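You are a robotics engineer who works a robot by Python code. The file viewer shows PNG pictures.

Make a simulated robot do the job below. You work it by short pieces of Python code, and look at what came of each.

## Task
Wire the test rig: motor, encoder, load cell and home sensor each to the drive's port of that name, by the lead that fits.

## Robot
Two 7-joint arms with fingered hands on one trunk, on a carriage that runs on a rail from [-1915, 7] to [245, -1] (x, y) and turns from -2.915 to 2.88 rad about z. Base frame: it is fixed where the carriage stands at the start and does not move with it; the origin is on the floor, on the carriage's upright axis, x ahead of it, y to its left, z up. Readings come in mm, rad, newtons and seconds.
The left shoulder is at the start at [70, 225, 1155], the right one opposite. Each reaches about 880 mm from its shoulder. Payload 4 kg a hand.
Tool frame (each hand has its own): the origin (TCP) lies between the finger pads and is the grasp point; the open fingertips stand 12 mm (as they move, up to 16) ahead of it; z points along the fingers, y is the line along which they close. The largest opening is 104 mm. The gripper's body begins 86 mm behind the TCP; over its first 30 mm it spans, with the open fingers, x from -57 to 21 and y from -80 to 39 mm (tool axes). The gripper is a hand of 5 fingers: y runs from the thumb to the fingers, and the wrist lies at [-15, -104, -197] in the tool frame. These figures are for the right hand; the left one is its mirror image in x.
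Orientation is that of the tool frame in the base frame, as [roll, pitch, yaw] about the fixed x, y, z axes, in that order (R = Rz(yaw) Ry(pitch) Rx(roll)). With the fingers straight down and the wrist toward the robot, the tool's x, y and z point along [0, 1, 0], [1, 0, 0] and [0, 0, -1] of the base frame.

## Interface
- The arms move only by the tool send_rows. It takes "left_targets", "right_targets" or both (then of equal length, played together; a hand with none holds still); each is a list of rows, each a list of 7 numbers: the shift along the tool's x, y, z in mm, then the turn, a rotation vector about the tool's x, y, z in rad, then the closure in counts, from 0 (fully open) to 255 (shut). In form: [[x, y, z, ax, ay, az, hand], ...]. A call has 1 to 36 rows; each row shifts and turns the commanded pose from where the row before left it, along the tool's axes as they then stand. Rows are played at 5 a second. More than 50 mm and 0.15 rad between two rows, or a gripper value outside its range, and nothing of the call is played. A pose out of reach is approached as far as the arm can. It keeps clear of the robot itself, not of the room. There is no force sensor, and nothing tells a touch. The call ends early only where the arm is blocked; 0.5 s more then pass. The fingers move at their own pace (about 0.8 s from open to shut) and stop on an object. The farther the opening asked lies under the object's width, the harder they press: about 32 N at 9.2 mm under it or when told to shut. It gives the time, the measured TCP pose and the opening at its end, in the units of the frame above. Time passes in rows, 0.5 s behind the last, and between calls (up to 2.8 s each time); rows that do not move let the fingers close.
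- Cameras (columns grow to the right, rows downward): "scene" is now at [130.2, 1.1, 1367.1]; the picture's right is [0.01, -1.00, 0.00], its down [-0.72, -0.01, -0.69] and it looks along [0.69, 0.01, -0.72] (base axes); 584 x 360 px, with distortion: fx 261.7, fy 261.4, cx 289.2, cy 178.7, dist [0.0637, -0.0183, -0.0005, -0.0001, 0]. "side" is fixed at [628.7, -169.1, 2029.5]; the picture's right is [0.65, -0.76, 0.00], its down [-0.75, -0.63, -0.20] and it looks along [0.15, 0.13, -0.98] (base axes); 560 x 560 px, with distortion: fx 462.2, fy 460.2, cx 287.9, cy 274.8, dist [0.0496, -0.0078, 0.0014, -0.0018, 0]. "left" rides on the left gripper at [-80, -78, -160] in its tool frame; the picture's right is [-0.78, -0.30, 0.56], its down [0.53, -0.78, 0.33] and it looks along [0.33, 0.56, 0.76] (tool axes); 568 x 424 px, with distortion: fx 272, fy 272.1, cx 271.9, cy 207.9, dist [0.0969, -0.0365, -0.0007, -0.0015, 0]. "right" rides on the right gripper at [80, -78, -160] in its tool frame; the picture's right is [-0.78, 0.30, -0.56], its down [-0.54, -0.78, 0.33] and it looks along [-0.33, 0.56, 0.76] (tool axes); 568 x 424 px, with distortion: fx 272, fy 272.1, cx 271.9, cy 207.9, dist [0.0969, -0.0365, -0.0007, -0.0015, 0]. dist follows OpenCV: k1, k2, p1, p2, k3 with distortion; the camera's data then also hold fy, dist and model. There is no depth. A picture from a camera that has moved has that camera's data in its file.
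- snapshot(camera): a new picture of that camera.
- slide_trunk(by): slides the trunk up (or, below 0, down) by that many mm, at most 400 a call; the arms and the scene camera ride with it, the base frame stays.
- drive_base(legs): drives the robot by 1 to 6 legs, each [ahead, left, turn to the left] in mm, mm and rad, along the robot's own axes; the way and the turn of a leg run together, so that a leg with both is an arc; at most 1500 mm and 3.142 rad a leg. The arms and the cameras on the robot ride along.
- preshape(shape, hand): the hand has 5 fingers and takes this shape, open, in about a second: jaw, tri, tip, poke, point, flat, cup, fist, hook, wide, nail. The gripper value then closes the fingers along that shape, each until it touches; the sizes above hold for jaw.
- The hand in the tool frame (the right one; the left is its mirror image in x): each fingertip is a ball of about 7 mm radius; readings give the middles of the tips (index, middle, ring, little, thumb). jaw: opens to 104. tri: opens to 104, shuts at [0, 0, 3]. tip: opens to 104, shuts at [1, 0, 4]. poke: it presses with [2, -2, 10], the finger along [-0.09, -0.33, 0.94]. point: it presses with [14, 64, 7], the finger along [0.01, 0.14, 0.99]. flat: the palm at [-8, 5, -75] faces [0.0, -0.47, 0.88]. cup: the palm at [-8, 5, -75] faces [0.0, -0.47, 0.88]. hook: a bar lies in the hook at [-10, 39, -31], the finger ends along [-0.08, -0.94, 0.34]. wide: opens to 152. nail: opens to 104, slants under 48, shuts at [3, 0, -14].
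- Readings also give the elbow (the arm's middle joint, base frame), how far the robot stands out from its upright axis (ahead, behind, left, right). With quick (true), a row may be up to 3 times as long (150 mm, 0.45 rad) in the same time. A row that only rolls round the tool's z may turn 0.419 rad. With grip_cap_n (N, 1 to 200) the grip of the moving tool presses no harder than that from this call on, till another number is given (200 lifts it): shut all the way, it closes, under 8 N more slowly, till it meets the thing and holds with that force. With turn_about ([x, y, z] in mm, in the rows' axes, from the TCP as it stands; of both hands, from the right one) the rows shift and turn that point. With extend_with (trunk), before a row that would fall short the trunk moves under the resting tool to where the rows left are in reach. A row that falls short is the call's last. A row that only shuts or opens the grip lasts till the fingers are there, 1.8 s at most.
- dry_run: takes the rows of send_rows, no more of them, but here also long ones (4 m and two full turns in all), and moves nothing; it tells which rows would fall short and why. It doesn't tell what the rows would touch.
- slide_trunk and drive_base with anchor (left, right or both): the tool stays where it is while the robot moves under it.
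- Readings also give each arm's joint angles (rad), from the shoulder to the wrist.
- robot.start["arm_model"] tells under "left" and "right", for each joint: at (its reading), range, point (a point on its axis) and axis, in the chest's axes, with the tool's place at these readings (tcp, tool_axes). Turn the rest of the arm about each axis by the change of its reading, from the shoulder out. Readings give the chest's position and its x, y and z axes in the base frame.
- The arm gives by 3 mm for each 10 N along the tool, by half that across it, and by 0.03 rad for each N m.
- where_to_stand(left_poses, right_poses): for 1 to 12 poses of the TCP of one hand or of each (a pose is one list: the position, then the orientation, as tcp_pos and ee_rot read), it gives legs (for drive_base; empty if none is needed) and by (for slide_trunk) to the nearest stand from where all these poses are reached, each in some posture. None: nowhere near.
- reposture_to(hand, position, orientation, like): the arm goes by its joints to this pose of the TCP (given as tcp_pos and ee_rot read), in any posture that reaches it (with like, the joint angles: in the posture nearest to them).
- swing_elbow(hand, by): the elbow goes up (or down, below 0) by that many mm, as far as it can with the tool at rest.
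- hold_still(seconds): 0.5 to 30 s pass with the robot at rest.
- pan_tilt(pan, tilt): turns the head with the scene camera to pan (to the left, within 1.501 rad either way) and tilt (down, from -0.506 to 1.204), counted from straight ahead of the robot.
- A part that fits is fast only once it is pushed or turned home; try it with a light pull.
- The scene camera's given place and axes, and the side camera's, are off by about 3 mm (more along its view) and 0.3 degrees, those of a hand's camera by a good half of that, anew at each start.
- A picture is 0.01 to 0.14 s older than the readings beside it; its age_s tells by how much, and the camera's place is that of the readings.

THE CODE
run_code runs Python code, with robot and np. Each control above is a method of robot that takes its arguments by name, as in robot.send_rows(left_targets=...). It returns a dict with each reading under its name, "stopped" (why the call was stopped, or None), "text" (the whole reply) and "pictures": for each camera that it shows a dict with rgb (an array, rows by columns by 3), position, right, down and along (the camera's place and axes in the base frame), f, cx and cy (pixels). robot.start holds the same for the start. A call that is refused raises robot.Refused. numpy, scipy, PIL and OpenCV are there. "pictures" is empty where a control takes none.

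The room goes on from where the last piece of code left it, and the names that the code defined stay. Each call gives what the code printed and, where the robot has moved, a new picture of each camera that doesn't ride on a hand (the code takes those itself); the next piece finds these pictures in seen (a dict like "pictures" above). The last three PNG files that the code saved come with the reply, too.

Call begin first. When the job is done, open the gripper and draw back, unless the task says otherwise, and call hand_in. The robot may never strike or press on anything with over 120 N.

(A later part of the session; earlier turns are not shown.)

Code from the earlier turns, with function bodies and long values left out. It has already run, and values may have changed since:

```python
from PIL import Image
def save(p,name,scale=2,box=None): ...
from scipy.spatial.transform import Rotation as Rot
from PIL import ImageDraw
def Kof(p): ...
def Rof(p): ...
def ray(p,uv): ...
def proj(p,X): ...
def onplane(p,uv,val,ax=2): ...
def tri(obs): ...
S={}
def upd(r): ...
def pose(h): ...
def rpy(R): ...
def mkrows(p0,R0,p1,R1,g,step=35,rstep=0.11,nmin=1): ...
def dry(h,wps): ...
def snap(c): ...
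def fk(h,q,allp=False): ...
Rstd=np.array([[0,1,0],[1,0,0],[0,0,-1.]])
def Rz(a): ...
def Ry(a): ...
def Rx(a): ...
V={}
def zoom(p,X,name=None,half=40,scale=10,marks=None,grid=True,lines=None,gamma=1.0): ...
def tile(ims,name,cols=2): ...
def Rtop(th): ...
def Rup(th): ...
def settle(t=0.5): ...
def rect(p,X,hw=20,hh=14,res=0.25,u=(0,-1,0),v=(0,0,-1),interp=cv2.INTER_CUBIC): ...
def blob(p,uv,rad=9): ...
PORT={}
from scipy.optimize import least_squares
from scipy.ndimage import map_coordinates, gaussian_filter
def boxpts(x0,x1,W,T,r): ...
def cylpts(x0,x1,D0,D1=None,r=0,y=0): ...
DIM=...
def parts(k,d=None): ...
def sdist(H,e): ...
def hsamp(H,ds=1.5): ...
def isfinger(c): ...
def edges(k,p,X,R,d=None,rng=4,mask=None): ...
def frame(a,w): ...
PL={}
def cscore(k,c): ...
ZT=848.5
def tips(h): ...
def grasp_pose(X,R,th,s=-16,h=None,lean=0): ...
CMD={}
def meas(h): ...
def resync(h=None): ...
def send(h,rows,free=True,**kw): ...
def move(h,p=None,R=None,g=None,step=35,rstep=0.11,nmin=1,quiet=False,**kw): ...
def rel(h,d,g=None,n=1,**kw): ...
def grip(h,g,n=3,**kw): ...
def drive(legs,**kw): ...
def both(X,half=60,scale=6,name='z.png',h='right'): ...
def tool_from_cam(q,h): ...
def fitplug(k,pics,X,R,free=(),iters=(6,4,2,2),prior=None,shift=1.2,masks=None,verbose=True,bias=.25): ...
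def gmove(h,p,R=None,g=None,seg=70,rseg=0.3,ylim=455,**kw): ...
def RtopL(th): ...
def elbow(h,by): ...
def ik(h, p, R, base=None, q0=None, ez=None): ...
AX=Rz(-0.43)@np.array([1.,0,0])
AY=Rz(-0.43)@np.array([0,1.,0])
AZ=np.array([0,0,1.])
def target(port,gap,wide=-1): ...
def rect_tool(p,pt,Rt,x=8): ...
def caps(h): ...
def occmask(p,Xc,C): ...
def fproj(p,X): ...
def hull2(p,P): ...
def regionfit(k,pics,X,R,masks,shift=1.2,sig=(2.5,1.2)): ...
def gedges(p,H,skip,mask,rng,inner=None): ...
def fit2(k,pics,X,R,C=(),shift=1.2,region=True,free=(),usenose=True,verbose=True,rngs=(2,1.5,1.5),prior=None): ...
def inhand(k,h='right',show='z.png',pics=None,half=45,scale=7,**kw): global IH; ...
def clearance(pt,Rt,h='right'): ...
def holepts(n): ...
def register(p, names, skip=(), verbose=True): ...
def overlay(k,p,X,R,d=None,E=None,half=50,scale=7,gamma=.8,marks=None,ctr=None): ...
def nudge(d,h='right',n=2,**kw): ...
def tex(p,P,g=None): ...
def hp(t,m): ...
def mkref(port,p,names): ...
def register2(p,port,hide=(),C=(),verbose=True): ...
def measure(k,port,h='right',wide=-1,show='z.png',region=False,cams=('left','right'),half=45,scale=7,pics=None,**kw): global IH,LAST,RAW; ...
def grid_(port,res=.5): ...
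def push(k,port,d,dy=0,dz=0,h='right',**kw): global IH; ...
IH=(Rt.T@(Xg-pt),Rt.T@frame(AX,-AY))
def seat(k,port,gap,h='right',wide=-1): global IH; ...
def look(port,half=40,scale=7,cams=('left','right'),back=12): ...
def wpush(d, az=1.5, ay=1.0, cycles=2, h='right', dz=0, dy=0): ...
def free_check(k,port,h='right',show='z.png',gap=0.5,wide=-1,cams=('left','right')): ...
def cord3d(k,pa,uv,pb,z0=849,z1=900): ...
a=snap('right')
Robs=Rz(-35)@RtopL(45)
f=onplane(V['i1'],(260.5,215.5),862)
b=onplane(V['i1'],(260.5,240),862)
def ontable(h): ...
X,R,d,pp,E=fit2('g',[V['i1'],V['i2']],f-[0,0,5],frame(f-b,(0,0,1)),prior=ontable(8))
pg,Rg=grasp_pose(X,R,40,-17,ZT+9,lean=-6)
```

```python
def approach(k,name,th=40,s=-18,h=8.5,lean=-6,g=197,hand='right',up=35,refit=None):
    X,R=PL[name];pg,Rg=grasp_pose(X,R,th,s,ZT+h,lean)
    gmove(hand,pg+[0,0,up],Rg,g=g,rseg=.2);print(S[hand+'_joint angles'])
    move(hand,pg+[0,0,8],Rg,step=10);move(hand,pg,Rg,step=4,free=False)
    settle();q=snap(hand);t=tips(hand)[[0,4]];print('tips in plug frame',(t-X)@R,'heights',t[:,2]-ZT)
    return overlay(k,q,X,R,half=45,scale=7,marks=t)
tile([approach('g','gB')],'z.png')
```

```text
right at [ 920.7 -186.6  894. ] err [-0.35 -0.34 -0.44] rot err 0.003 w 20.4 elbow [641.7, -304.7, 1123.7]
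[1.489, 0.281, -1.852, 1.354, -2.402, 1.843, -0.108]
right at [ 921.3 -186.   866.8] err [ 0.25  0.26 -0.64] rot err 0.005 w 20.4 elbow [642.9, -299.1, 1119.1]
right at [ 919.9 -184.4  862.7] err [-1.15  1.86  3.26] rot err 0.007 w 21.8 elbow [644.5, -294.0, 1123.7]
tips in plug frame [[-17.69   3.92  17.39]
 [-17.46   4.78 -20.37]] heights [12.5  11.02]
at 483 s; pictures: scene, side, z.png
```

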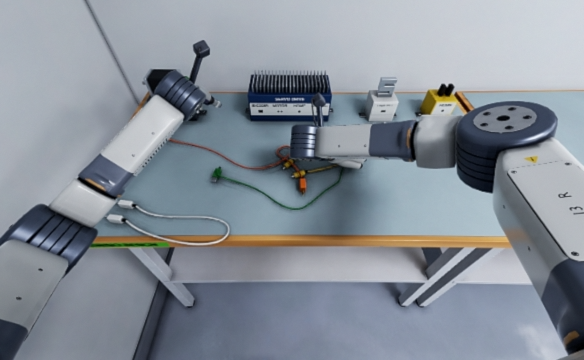

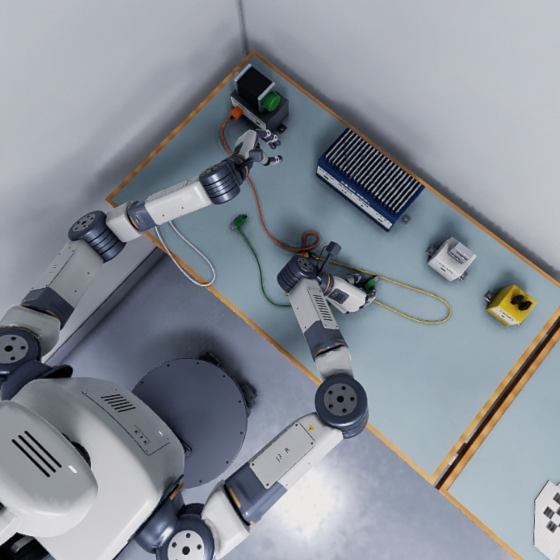

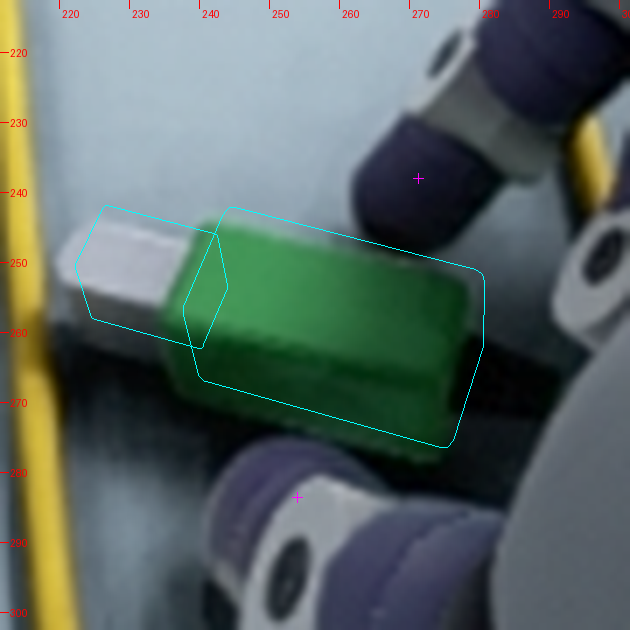

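```python
def close_lift(k,name,hand='right',cap=12,up=30):
    global IH
    X,R=PL[name];grip(hand,255,n=4,grip_cap_n=cap)
    pt,Rt=CMD[hand];IH=(Rt.T@(X-pt),Rt.T@R)
    rel(hand,(0,0,up),step=8)
    return inhand(k,hand,pics=[snap(hand)],show=None,prior=lambda X,R:np.r_[((tips(hand)[[0,4]].mean(0)-X)@R[:,2])/.7])
rel('right',(0.5,0,2.3),free=False)
X,R,pp,i1=close_lift('g','gB')
pt,Rt=target('dE',40);print(pt,Rt.T,clearance(pt,Rt))
gmove('right',(930,-100,940),Rz(10)@Rx(30)@Rtop(40))
drive([[0,0,.2]],anchor='both');print(S['left_elbow'],S['right_elbow'])
gmove('right',(960,0,945),Rt)
gmove('right',pt+[0,0,22],Rt)
X,R,pp,i2=inhand('g',show=None,free=('L','W','T','nl'))
tile(i1+i2,'z.png',3)
```

```text
right at [ 921.5 -186.3  864.5] err [-0.05 -0.04  2.76] rot err 0.006 w 20.8 elbow [642.4, -289.7, 1123.9]
right width 8.5 tips [2.5, 10.0, 4.3] [-8.1, -3.6, -56.8] [1.9, -14.5, 3.1]
right at [ 922.1 -187.3  891.5] err [ 0.55 -1.04 -0.24] rot err 0.005 w 5.9 elbow [643.6, -295.4, 1143.0]
g X [ 943.71 -187.51  882.49] axis [ 0.99 -0.05  0.11] wide [-0.11  0.03  0.99] {} n [[35, 33]] bias [0.09] sh [0.94]
in hand [11.11 -3.49 20.89] axis [ 0.84 -0.1   0.54] wide [ 0.55  0.09 -0.83] tips [0.7, 10.8, 4.9] [1.2, -13.7, 3.6]
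[1008.76   64.87  892.11] [[ 0.83 -0.55 -0.03]
 [-0.1  -0.09 -0.99]
 [ 0.55  0.83 -0.13]] 14.619618854523083
right at [931.1 -99.6 940.5] err [1.1 0.4 0.5] rot err 0.003 w 5.9 elbow [622.9, -372.4, 1152.4]
[242.2, -0.8, 0.186] [832.0, 2359.0, 581.0, 526.0]
[555.2, 331.9, 1001.4] [641.9, -390.0, 1156.2]
right at [961.2  -0.3 944.8] err [ 1.2 -0.3 -0.2] rot err 0.006 w 5.4 elbow [636.5, -387.0, 1089.0]
right at [1007.9   64.4  913.7] err [-0.86 -0.47 -0.41] rot err 0.006 w 4.9 elbow [670.3, -304.0, 1072.8]
g X [1029.02   75.7   917.48] axis [0.99 0.12 0.02] wide [ 0.12 -0.99  0.03] {'L': 29.7, 'W': 13.8, 'T': 14.4, 'nl': 12.2} n [[42, 43], [30, 25]] bias [ 0.2  -0.01] sh [0.32 0.31]
in hand [10.81 -6.39 19.77] axis [ 0.76 -0.13  0.64] wide [ 0.65  0.04 -0.76] tips [0.7, 10.8, 4.9] [-1.0, -13.8, 3.2]
at 498 s; pictures: scene, side, z.png
```

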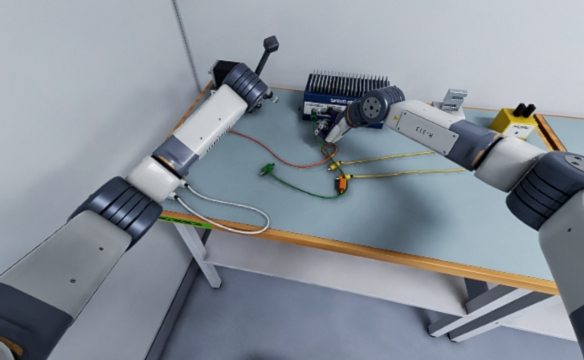

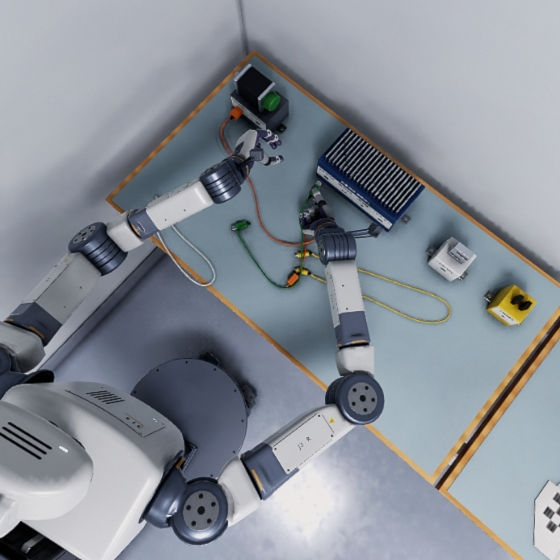

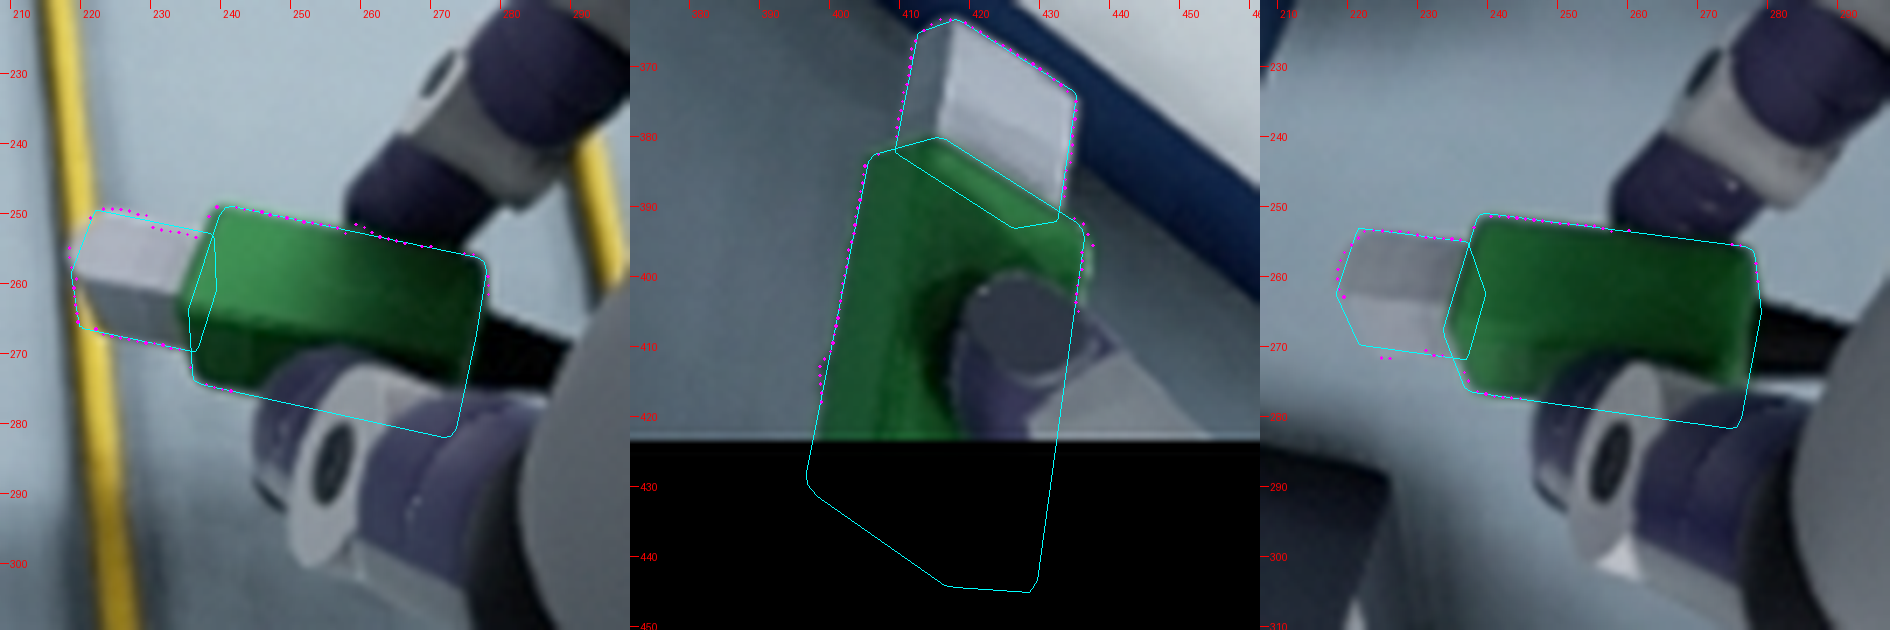

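```python
DIM['g'].update(L=30,W=14,T=14,nl=12.5)
pt,Rt=target('dE',24);print(pt,clearance(pt,Rt))
move('right',pt+[-5,0,8],Rt,step=8)
move('right',pt,Rt,step=4)
tip,ang,ims=measure('g','dE',region=True,free=())
save(seen['side'],'z2.png',3,(200,130,480,400))
```

```text
[1024.04   68.1   889.16] 11.015029395314855
right at [1018.3   69.4  896.8] err [-0.74  1.3  -0.36] rot err 0.007 w 4.9 elbow [671.7, -293.8, 1068.7]
right at [1024.7   66.4  888.8] err [ 0.66 -1.7  -0.36] rot err 0.003 w 4.9 elbow [668.8, -287.1, 1061.8]
 reg [-0.93 -1.93  0.08] ncc 0.97 seen 1.00
 reg [ 0.43  0.93 -1.4 ] ncc 0.95 seen 0.98
TIP off port (x,y,z) [-11.58  -2.3   -0.38] gap 24.1 roll,pitch,yaw [4.39 0.36 0.43] IH [11.99 -6.05 18.1 ] tips [0.7, 10.8, 4.9] [-1.0, -13.8, 3.2] n [47, 58]
at 501 s; pictures: scene, side, z.png, z2.png
```

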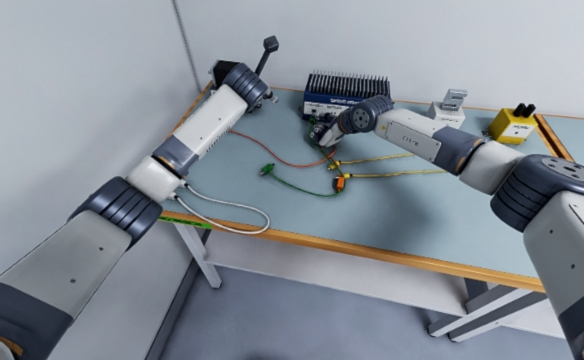

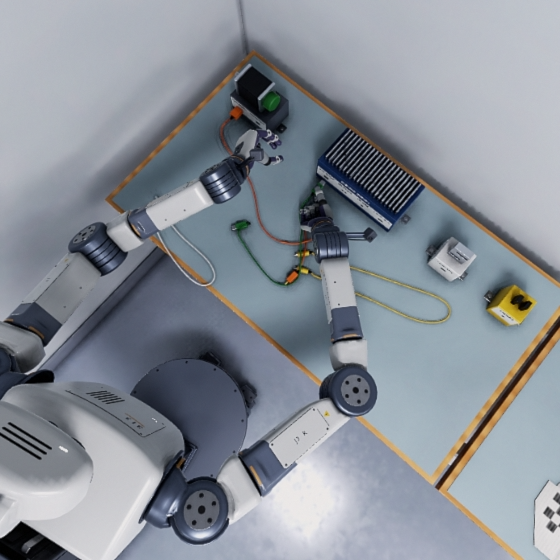

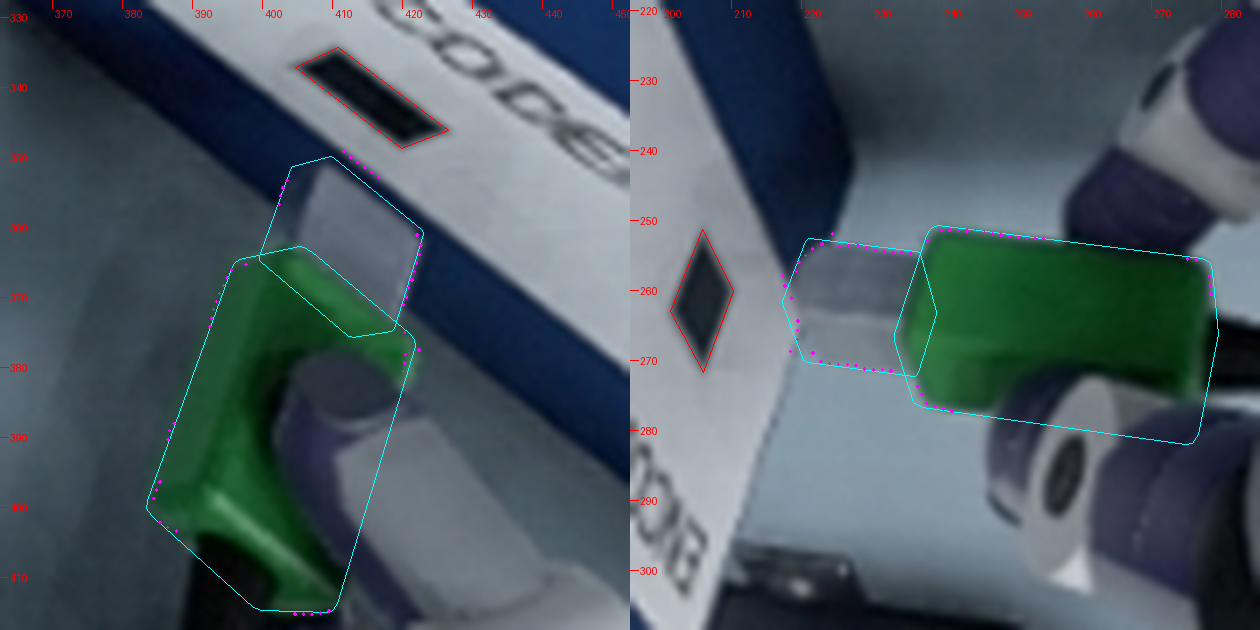

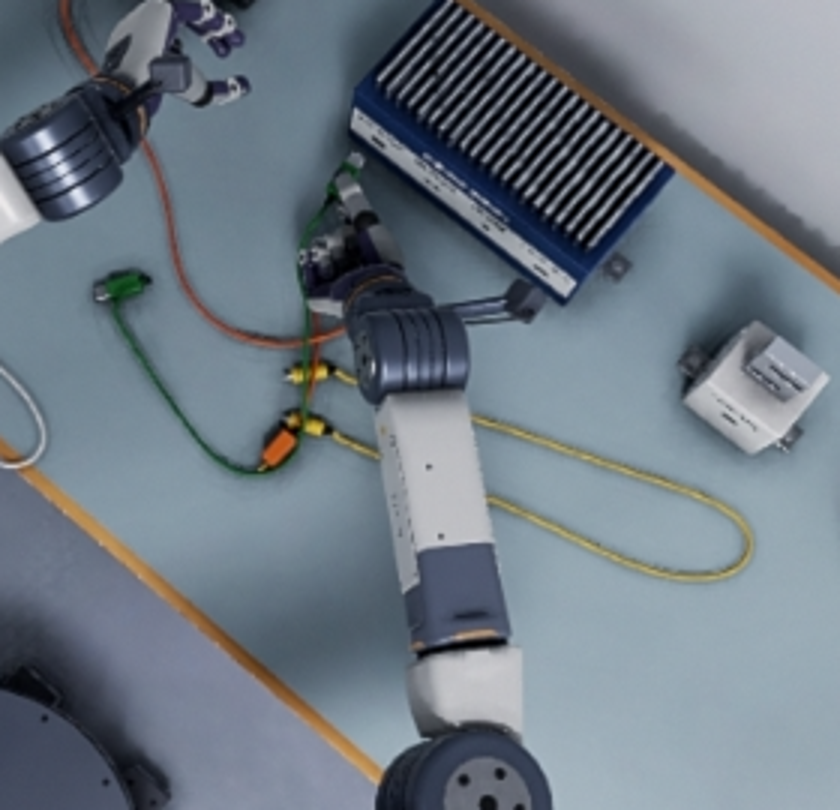

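```python
def align(k,port,tip,ang,xt,gain=.8,h='right'):
    B=np.c_[AX,AY,AZ];pt,Rt=CMD[h];T=PORT[port]+B@tip;dR=Rot.from_rotvec(-np.radians(ang)*gain).as_matrix()
    Tn=PORT[port]+AX*xt;pn=Tn+dR@(pt-T)
    move(h,pn,dR@Rt,step=3,rstep=.03,free=False,quiet=True);print('clear %.1f'%clearance(*CMD[h],h))
align('g','dE',tip,ang,-5,gain=.7)
tip,ang,ims=measure('g','dE')
```

```text
clear 13.1
 reg [-0.68 -2.07 -0.17] ncc 0.96 seen 0.90
 reg [ 0.34  1.35 -0.88] ncc 0.93 seen 0.86
TIP off port (x,y,z) [-5.48  1.05  0.9 ] gap 18.0 roll,pitch,yaw [5.68 0.73 0.74] IH [11.   -7.1  18.31] tips [0.7, 10.8, 4.9] [-1.0, -13.8, 3.2] n [61, 56]
at 502 s; pictures: scene, side, z.png
```

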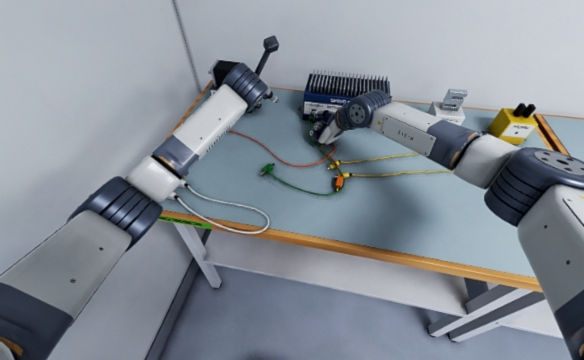

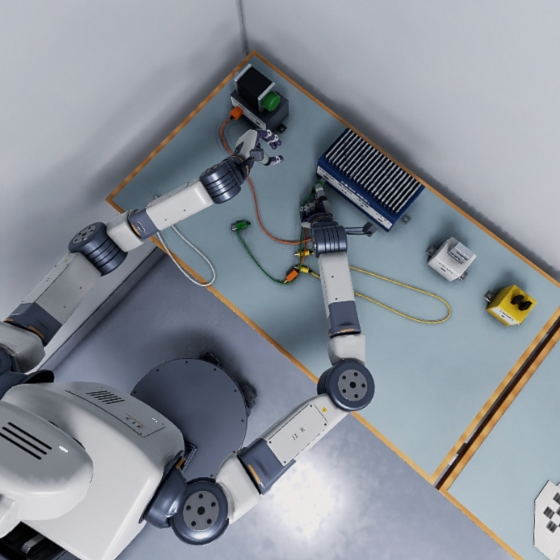

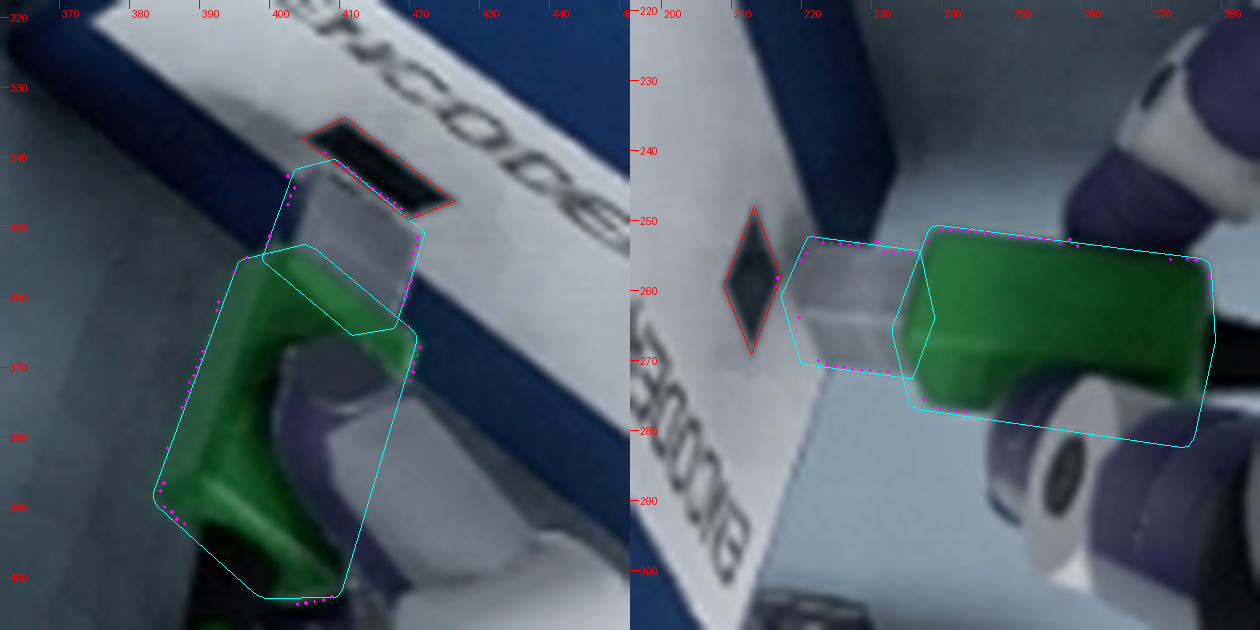

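```python
def creases(k,d,X,R,p):
    out=[];o=np.array(p['position']);L=[]
    if k!='y': L.append((-d['L']+2,-2,d['W']/2-.35,d['T']/2-.35,0))
    if k in'gw': L.append((1,d['nl']-2.5,d['nw']/2-.1,d['nt']/2-.1,1))
    v=R.T@(o-X);v=v/np.linalg.norm(v)
    if min(abs(v[1]),abs(v[2]))<.17: return out
    for x0,x1,a,b,isn in L:
        out.append((np.array([[x0,np.sign(v[1])*a,np.sign(v[2])*b],[x1,np.sign(v[1])*a,np.sign(v[2])*b]]),isn,v[0]))
    return out
def cedges(p,A,skip,mask,rng):
    a,b=fproj(p,A);l=np.linalg.norm(b-a);t=(b-a)/l;n=np.array([t[1],-t[0]]);img=p['rgb'].astype(float);ts=np.arange(-rng-1.5,rng+1.51,.25);pts=[];G=[]
    for s in np.arange(0,l,1.2):
        u,v=a+t*s
        if not(5<u<img.shape[1]-6 and 5<v<img.shape[0]-6) or mask[int(round(v)),int(round(u))] or any(sdist(h,np.array([[u,v]]))[0]<1 for h in skip): continue
        pr=np.stack([map_coordinates(img[...,c],[v+n[1]*ts,u+n[0]*ts],order=3,prefilter=False) for c in range(3)],1)
        pts.append((u,v));G.append(pr.mean(1))
    E=[]
    for j in range(0,len(pts)-2,3):
        pr=np.mean(G[j:j+3],0);g=np.abs(pr[4:]-pr[:-4]);tg=ts[2:-2];ok=np.abs(tg)<=rng
        if g[ok].max()<3: continue
        w=np.clip(g-.4*g[ok].max(),0,None)*ok;tt=(w*tg).sum()/w.sum()
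        E+=[np.array(q)+n*tt for q in pts[j:j+3]]
    return np.array(E).reshape(-1,2)
def fit2(k,pics,X,R,C=(),shift=1.2,region=True,free=(),usenose=True,verbose=True,rngs=(2,1.5,1.5),prior=None):
    d=dict(DIM[k]);X=np.array(X,float);pics=[dict(p) for p in pics];n=len(pics);nf=len(free)
    base=[np.array(p.get('pos0',p['position'])) for p in pics]
    for p,b in zip(pics,base): p['pos0']=b;p['position']=b;p['_R']=Rof(p)
    masks=[occmask(p,X-R[:,0]*15,C) for p in pics];sh=np.zeros((n,3))
    if region: X,R,sh=regionfit(k,pics,X,R,masks,shift)
    X0,R0=X.copy(),R.copy();rob=lambda r_:np.sign(r_)*np.sqrt(2*np.log1p(r_**2/2))*.5
    for it,rng in enumerate(rngs):
        body,nose,boot=parts(k,d);E=[];CE=[]
        for i,p in enumerate(pics):
            p['position']=base[i]+sh[i];Hb=hull2(p,X+body@R.T);Hn=[hull2(p,X+q@R.T) for q in nose];Ht=hull2(p,X+boot@R.T)
            e=[gedges(p,Hb,Hn+[Ht],masks[i],rng,k)]
            for j,h in enumerate(Hn): e.append(gedges(p,h,[Hb]+Hn[:j]+Hn[j+1:],masks[i],rng) if usenose else np.zeros((0,2)))
            E.append(e)
            CE.append([(A,cedges(p,X+A@R.T,[Hb] if isn and vx<0 else [],masks[i],max(rng,2.))) for A,isn,vx in creases(k,d,X,R,p) if usenose or not isn])
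        def un(z):
            dd=dict(d)
            for i,f in enumerate(free): dd[f]=d[f]+z[6+i]
            return X+z[:3],R@Rot.from_rotvec(z[3:6]/20).as_matrix(),dd,z[6+nf:6+nf+3*n].reshape(-1,3),z[6+nf+3*n:]
        def res(z):
            Xn,Rn,dd,s_,bi=un(z);b_,n_,_=parts(k,dd) if nf else (body,nose,0)
            o=[(Xn-X0)/5,Rot.from_matrix(R0.T@Rn).as_rotvec()/.15,s_.ravel()/shift,bi/.2,z[6:6+nf]/3]
            for i,p in enumerate(pics):
                pp=dict(p,position=base[i]+s_[i])
                for q,e in zip([b_]+n_,E[i]):
                    if len(e): o.append(rob((sdist(hull2(pp,Xn+q@Rn.T),e)-bi[i])/.3))
                for A,e in CE[i]:
                    if len(e):
                        a,b=fproj(pp,Xn+A@Rn.T);t=(b-a)/np.linalg.norm(b-a);o.append(rob((e-a)@np.array([t[1],-t[0]])/.6))
            if prior: o.append(prior(Xn,Rn))
            return np.concatenate(o)
        z0=np.zeros(6+nf+4*n);z0[6+nf:6+nf+3*n]=sh.ravel()
        s=least_squares(res,z0,max_nfev=30);X,R,d,sh,bi=un(s.x)
    for i,p in enumerate(pics): p['position']=base[i]+sh[i]
    if verbose: print(k,'X',X,'axis',R[:,0],'wide',R[:,1],{f:round(float(d[f]),1) for f in free},'n',[[len(a) for a in e] for e in E],'bias',bi,'sh',np.linalg.norm(sh,axis=1))
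    return X,R,d,pics,[np.vstack(e+[c[1] for c in ce]) for e,ce in zip(E,CE)]
_ov=overlay
def overlay(k,p,X,R,d=None,E=None,half=50,scale=7,gamma=.8,marks=None,ctr=None):
    im=_ov(k,p,X,R,d,E,half,scale,gamma,marks,ctr);x0,y0=im.info['o'];dr=ImageDraw.Draw(im)
    if '_R' not in p: p['_R']=Rof(p)
    for A,_,_ in creases(k,d or DIM[k],X,R,p): dr.line([((q[0]-x0+.5)*scale,(q[1]-y0+.5)*scale) for q in fproj(p,X+A@R.T)],fill=(255,255,0))
    return im
X,R,d,pp,E=fit2('g',LAST[2],LAST[0],LAST[1],caps('right'),shift=.15,region=False,free=('L','W','T','nl','nw','nt'),rngs=(3,2,2,1.5))
tip,ang,ims=measure('g','dE',pics=RAW)
```

```text
g X [1050.84   76.93  893.65] axis [ 1.   -0.   -0.01] wide [ 0.   -1.    0.06] {'L': 28.7, 'W': 16.1, 'T': 12.8, 'nl': 14.1, 'nw': 12.2, 'nt': 7.7} n [[32, 30], [31, 29]] bias [-0.19  0.2 ] sh [0.02 0.02]
 reg [-0.66 -2.07 -0.19] ncc 0.96 seen 0.90
 reg [ 0.37  1.42 -0.91] ncc 0.93 seen 0.86
TIP off port (x,y,z) [-5.59  1.26  0.91] gap 18.1 roll,pitch,yaw [0.62 0.49 0.88] IH [10.8  -7.07 18.39] tips [0.7, 10.8, 4.9] [-1.0, -13.8, 3.2] n [93, 74]
at 502 s; pictures: z.png
```

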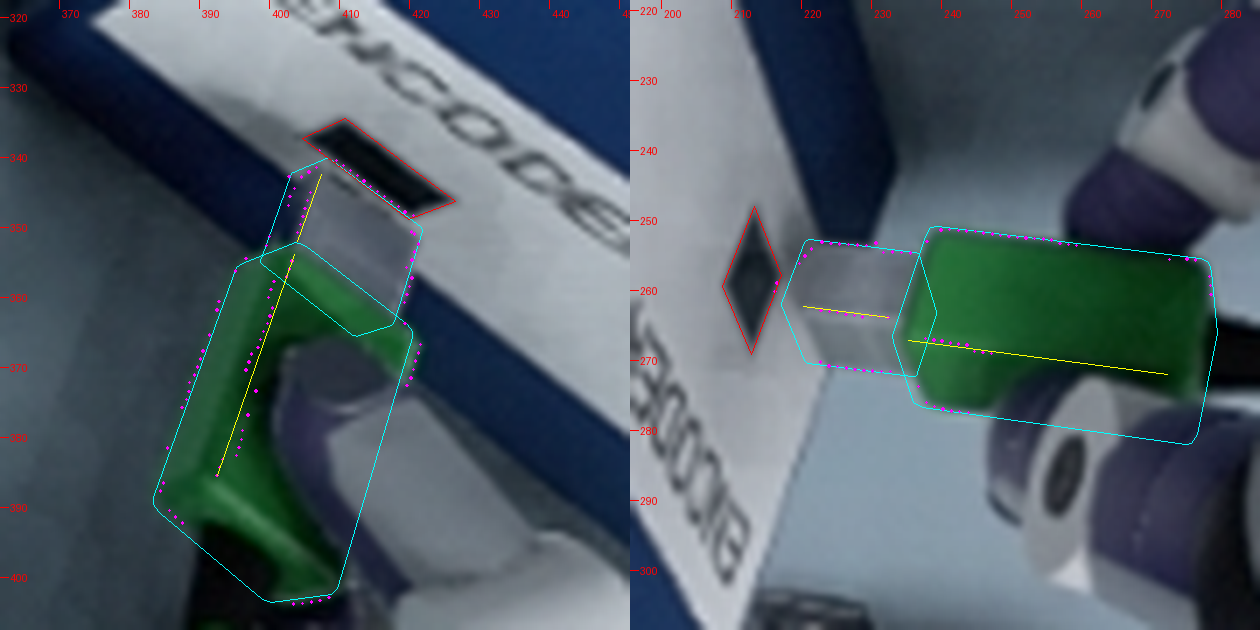

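```python
DIM['g'].update(L=28.5,W=16,T=13,nl=14,nw=11.8,nt=8)
tip,ang,i1=measure('g','dE',pics=RAW,show=None)
align('g','dE',tip,ang,-3,gain=.7)
tip,ang,i2=measure('g','dE',show=None)
tile(i2,'z.png')
```

```text
reg [-1.05 -1.8   0.28] ncc 0.93 seen 0.88
 reg [ 0.45  1.56 -0.98] ncc 0.92 seen 0.83
TIP off port (x,y,z) [-5.09  0.92  0.91] gap 19.1 roll,pitch,yaw [-3.95  0.78  0.38] IH [10.2  -7.   17.56] tips [0.7, 10.8, 4.9] [-1.0, -13.8, 3.2] n [91, 79]
clear 9.5
 reg [-1.06 -1.77  0.39] ncc 0.90 seen 0.87
 reg [ 0.82  1.74 -2.09] ncc 0.89 seen 0.80
TIP off port (x,y,z) [-3.02 -0.38 -0.51] gap 17.0 roll,pitch,yaw [ 1.13 -0.09  0.06] IH [10.45 -6.4  17.34] tips [0.7, 10.8, 4.9] [-1.0, -13.8, 3.2] n [91, 86]
at 504 s; pictures: scene, side, z.png
```

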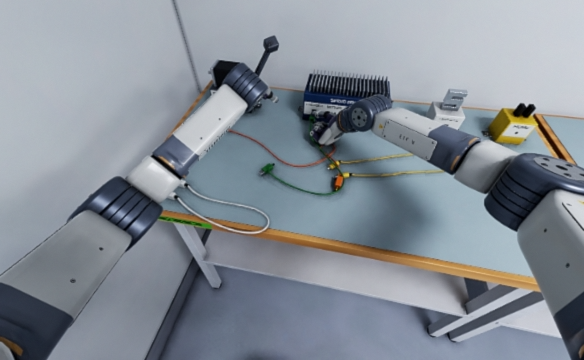

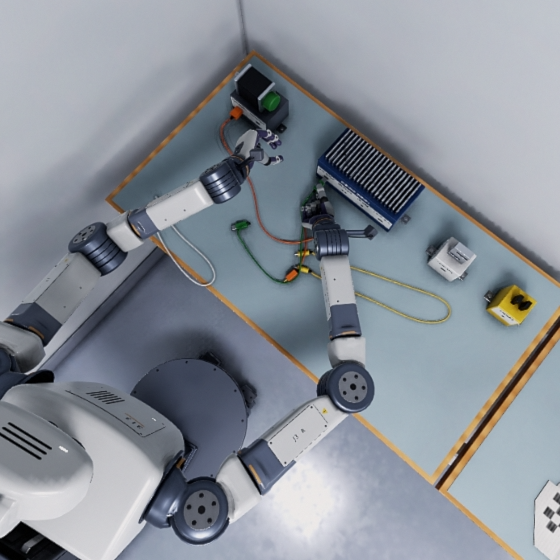

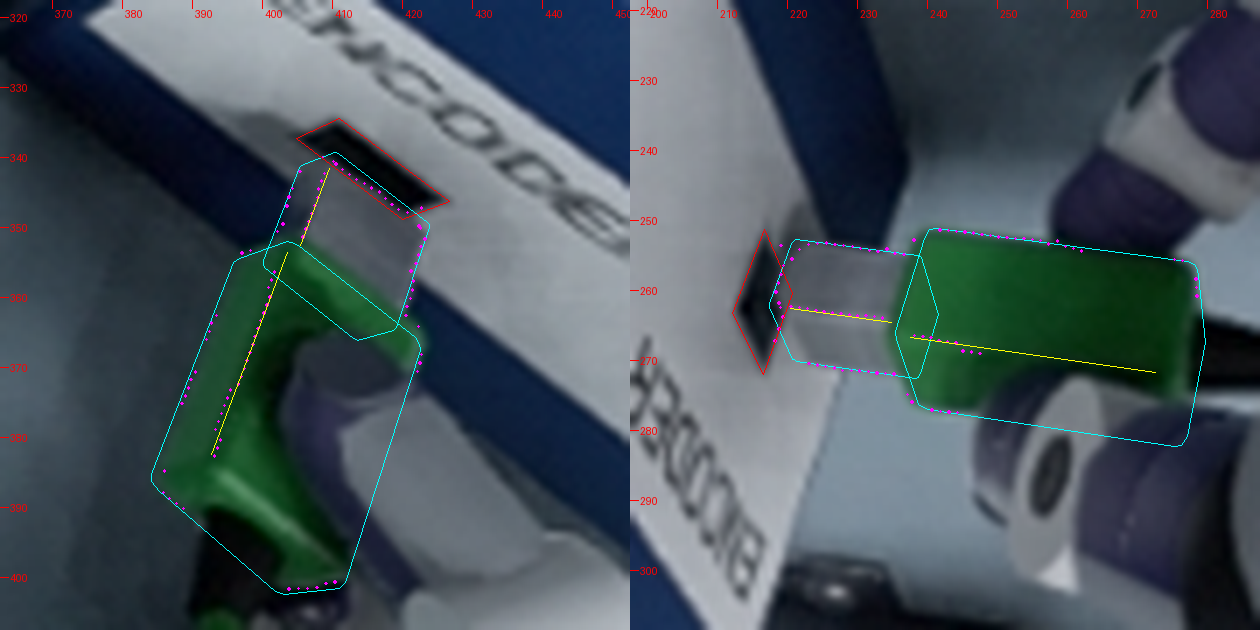

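```python
DIM['g'].update(L=29.3,nl=13)
nudge((2,.35,.45));wpush(8,az=.4,ay=.4,cycles=1)
tip,ang,i2=measure('g','dE',usenose=False)
```

```text
right at [1034.3   69.7  888.1] err [-0.55 -0.08 -0.43] rot err 0.002 w 4.9 elbow [673.2, -277.4, 1058.5]
lag [-3.05  0.56 -1.43] [2.3, 10.4, 5.2] [-0.6, -11.7, 2.8]
 reg [-1.86 -2.8   0.08] ncc 0.91 seen 0.70
 reg [ 1.58  1.2  -0.94] ncc 0.86 seen 0.58
TIP off port (x,y,z) [4.21 0.07 0.03] gap 8.8 roll,pitch,yaw [-1.46 -4.29  1.05] IH [ 9.29 -5.34 16.2 ] tips [2.3, 10.4, 5.2] [-0.6, -11.7, 2.8] n [66, 39]
at 507 s; pictures: scene, side, z.png
```

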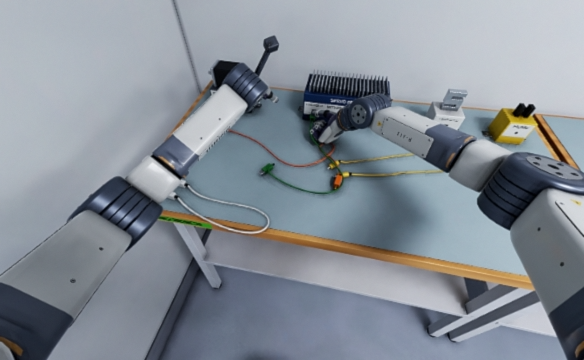

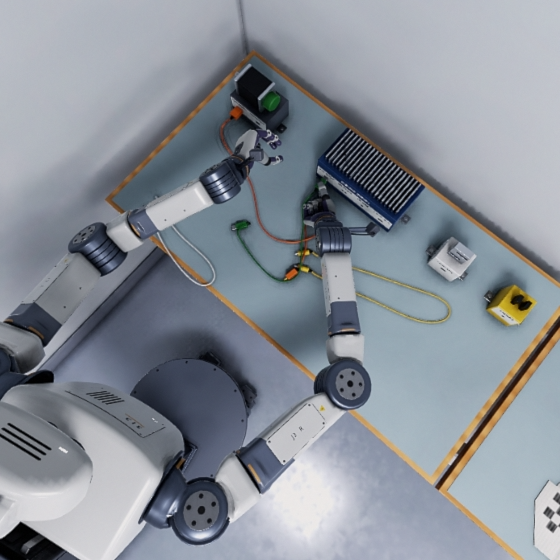

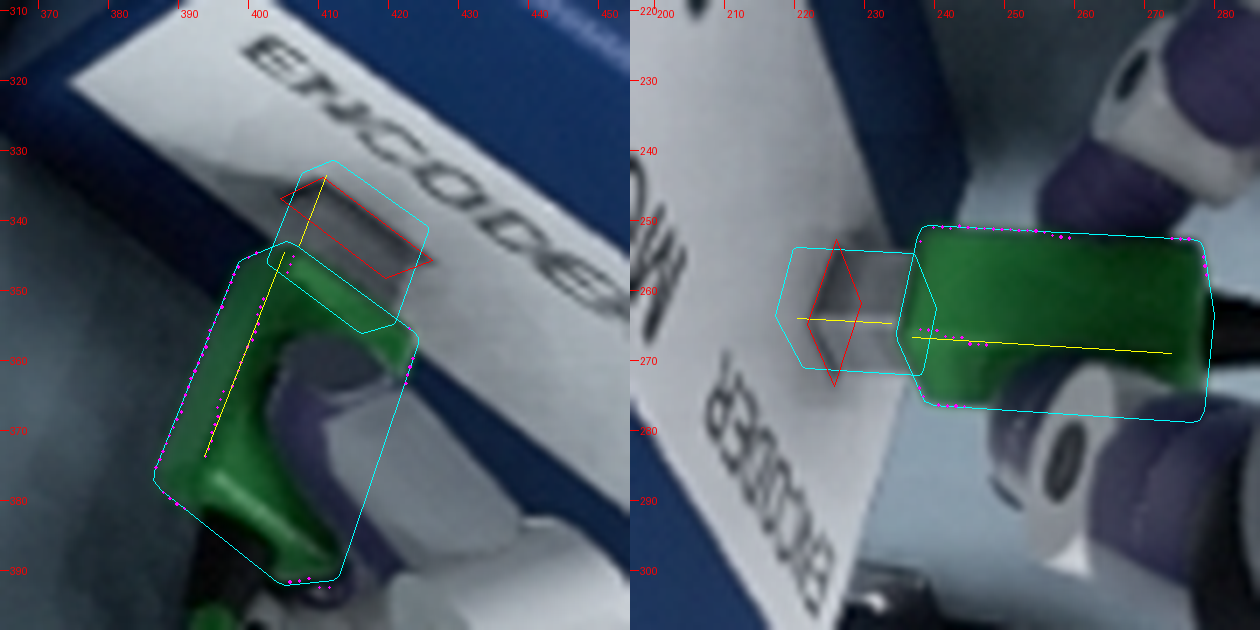

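```python
def walk(k,port,d,dy=0,dz=0,az=1.2,ay=.8,cycles=2,h='right',wide=-1):
    gap=-(LAST[0]-PORT[port])@AX
    wpush(d,az=az,ay=ay,cycles=cycles,h=h,dy=dy,dz=dz);seat(k,port,max(0,gap-max(d,0)*.6),h,wide)
    return measure(k,port,h=h,wide=wide,usenose=False,region=True,show=None,half=40,scale=6)
tip,ang,i1=walk('g','dE',3,dz=2.2)
tip,ang,i2=walk('g','dE',3,dz=-np.clip(ang[1],-4,4)*.4,dy=np.clip(ang[2],-4,4)*.3)
tile(i1+i2,'z.png',4)
```

```text
lag [-4.95  0.36 -1.03] [3.0, 10.2, 4.8] [-0.6, -11.7, 2.8]
 reg [-1.8  -2.79  0.1 ] ncc 0.91 seen 0.70
 reg [ 0.92  0.83 -1.53] ncc 0.85 seen 0.57
TIP off port (x,y,z) [5.94 0.4  0.64] gap 7.0 roll,pitch,yaw [-1.6  -4.87  3.07] IH [ 8.54 -3.5  15.48] tips [3.0, 10.2, 4.8] [-0.6, -11.7, 2.8] n [66, 31]
lag [-4.75  0.37 -2.53] [3.0, 10.2, 4.8] [-0.6, -11.7, 2.8]
 reg [-1.82 -2.81  0.05] ncc 0.91 seen 0.66
 reg [ 0.96  2.12 -0.81] ncc 0.83 seen 0.55
TIP off port (x,y,z) [ 7.88  0.28 -0.34] gap 5.1 roll,pitch,yaw [-2.06 -0.44  1.12] IH [ 8.17 -1.78 14.48] tips [3.0, 10.2, 4.8] [-0.6, -11.7, 2.8] n [61, 32]
at 515 s; pictures: scene, side, z.png
```

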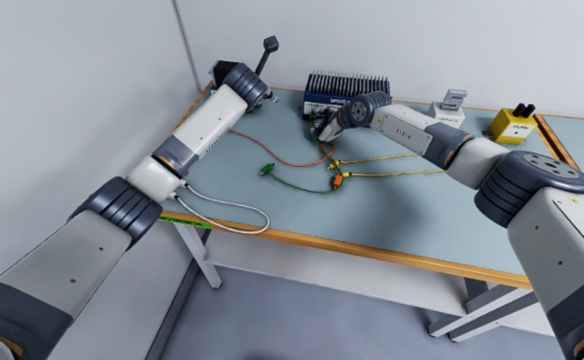

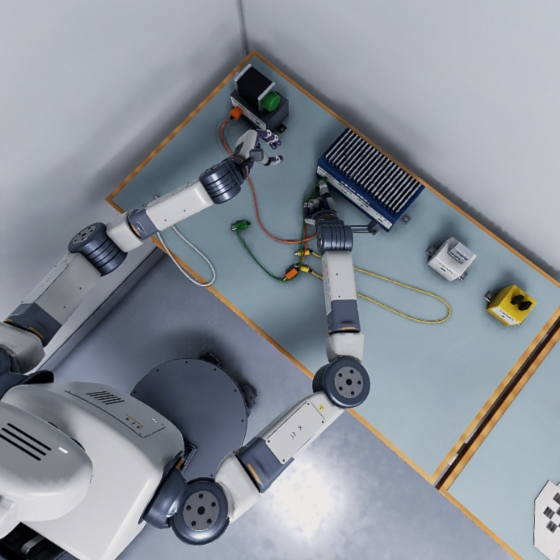

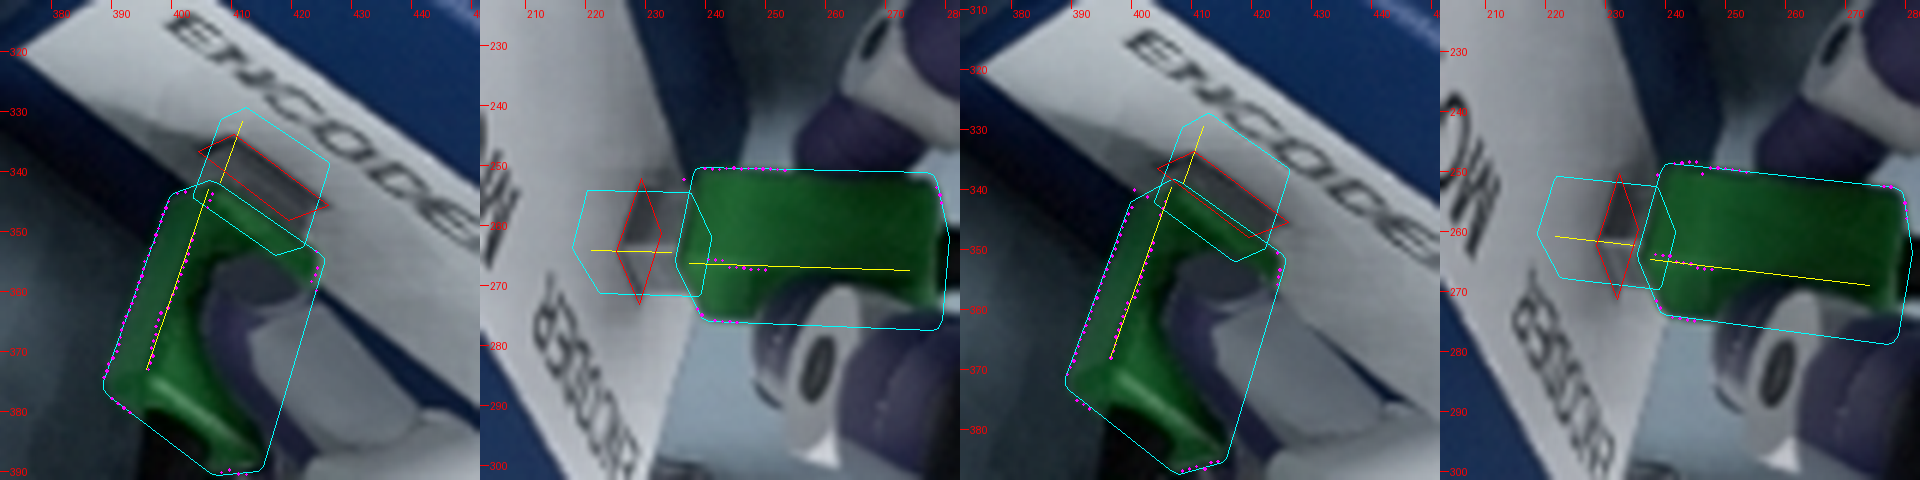

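```python
grip('right',255,n=2,grip_cap_n=16)
def walk_home(k,port,ang,steps=3,d=3,h='right',wide=-1,maxlag=8.5):
    ims=[]
    for i in range(steps):
        tip,ang,im=walk(k,port,d,dz=-np.clip(ang[1],-4,4)*.35,dy=np.clip(ang[2],-4,4)*.25,h=h,wide=wide);ims=ims[-2:]+im
        gap=-(LAST[0]-PORT[port])@AX;lag=-(pose(h)[0]-CMD[h][0])@AX
        if gap<.45 or lag>maxlag: break
    tile(ims,'z.png',4);return ang
ang=walk_home('g','dE',ang)
```

```text
right width 3.9 tips [1.4, 11.1, 5.0] [-9.1, -2.2, -59.5] [-1.4, -12.0, 3.8]
lag [-3.55 -0.78 -2.49] [1.4, 11.1, 5.0] [-2.2, -10.8, 2.8]
 reg [-1.8  -1.89  0.25] ncc 0.90 seen 0.60
 reg [-0.07  1.05 -2.11] ncc 0.83 seen 0.53
TIP off port (x,y,z) [ 8.86  0.11 -0.28] gap 4.1 roll,pitch,yaw [-1.16 -0.24 -0.23] IH [ 6.74 -1.49 13.07] tips [1.4, 11.1, 5.0] [-2.2, -10.8, 2.8] n [63, 33]
lag [-3.25 -0.4  -1.47] [1.4, 11.1, 5.0] [-2.2, -10.8, 2.8]
 reg [-1.71 -1.98  0.18] ncc 0.88 seen 0.52
 reg [-0.15 -0.2  -0.49] ncc 0.79 seen 0.50
TIP off port (x,y,z) [12.94  0.2  -0.22] gap 0.1 roll,pitch,yaw [-1.94 -0.11 -0.31] IH [ 7.44 -1.62 13.89] tips [1.4, 11.1, 5.0] [-2.2, -10.8, 2.8] n [59, 35]
at 523 s; pictures: scene, side, z.png
```

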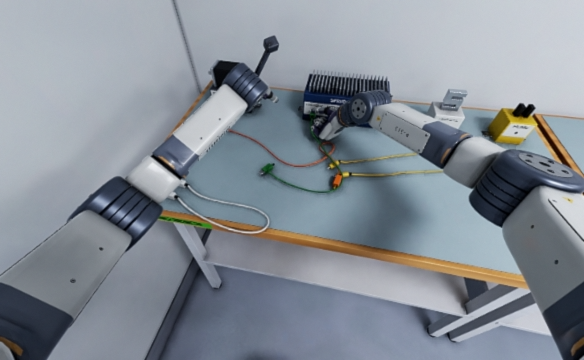

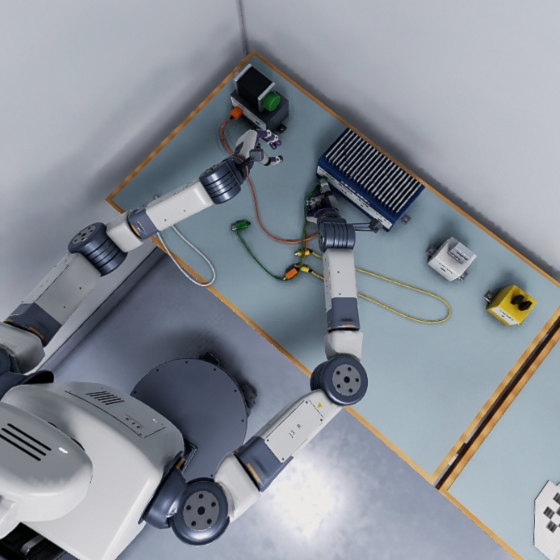

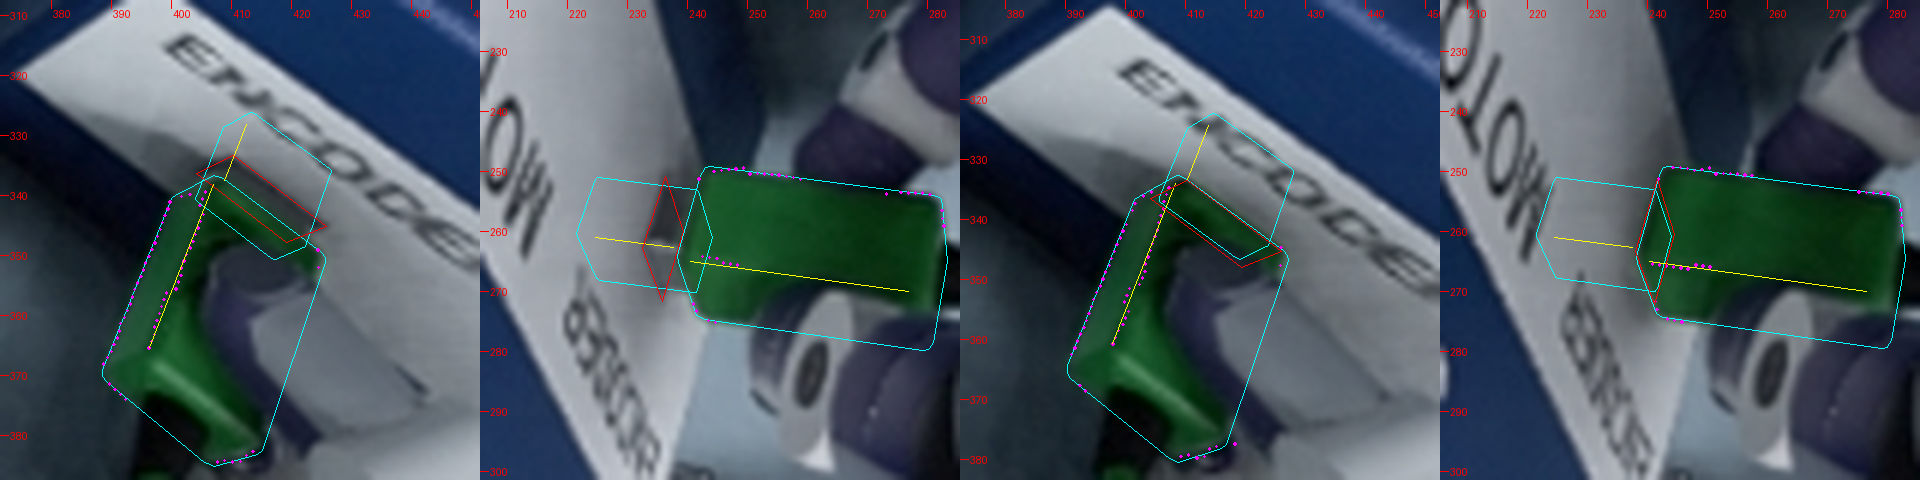

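```python
def finish(k,port,h='right',wide=-1,g=203,back=(-20,0,0)):
    wpush(2.5,az=.6,ay=.5,cycles=1,h=h)
    B=np.c_[AX,AY,AZ];lag=B.T@(pose(h)[0]-CMD[h][0]);nudge((lag[0]+1,0,lag[2]*.7),h=h,n=3,quiet=True)
    grip(h,255,n=3,grip_cap_n=3);nudge((-3.5,0,0),h=h,n=3)
    grip(h,g,n=4);nudge(back,h=h,n=5,quiet=True)
    return free_check(k,port,h=h,wide=wide,show=None)[2]
ims=finish('g','dE',back=(-10,-12,1))
nudge((-10,-20,8),n=5);a=snap('left')
nudge((-15,-15,20),n=4);b=snap('left')
tile(ims,'z.png',4);tile([Image.fromarray(p['rgb']) for p in(a,b)],'z2.png')
```

```text
lag [-5.35  0.   -1.47] [1.4, 11.1, 5.0] [-3.1, -10.4, 3.0]
right width 3.2 tips [-0.2, 12.3, 5.0] [-9.0, -1.9, -57.3] [-2.2, -12.4, 3.4]
right at [1049.7   70.5  891.2] err [ 0.2  -0.32 -0.34] rot err 0.002 w 2.5 elbow [678.3, -265.9, 1060.9]
right width 21.2 tips [-0.5, 18.3, 3.7] [-8.1, -2.0, -47.6] [-0.3, -19.0, 3.3]
 reg [-1.34 -2.47  0.36] ncc 0.88 seen 0.72
 reg [ 0.53  1.85 -0.16] ncc 0.83 seen 0.64
dE free gap -0.10 off [ 0.15 -0.29] ang [0.52 0.36 0.34]
right at [1028.8   39.   900.8] err [-0.46  0.03  0.26] rot err 0.002 w 21.2 elbow [667.9, -311.9, 1068.3]
right at [1013.7   24.7  921.4] err [-0.45  0.62  0.86] rot err 0.002 w 21.2 elbow [661.2, -335.4, 1076.7]
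at 534 s; pictures: scene, side, z.png, z2.png
```

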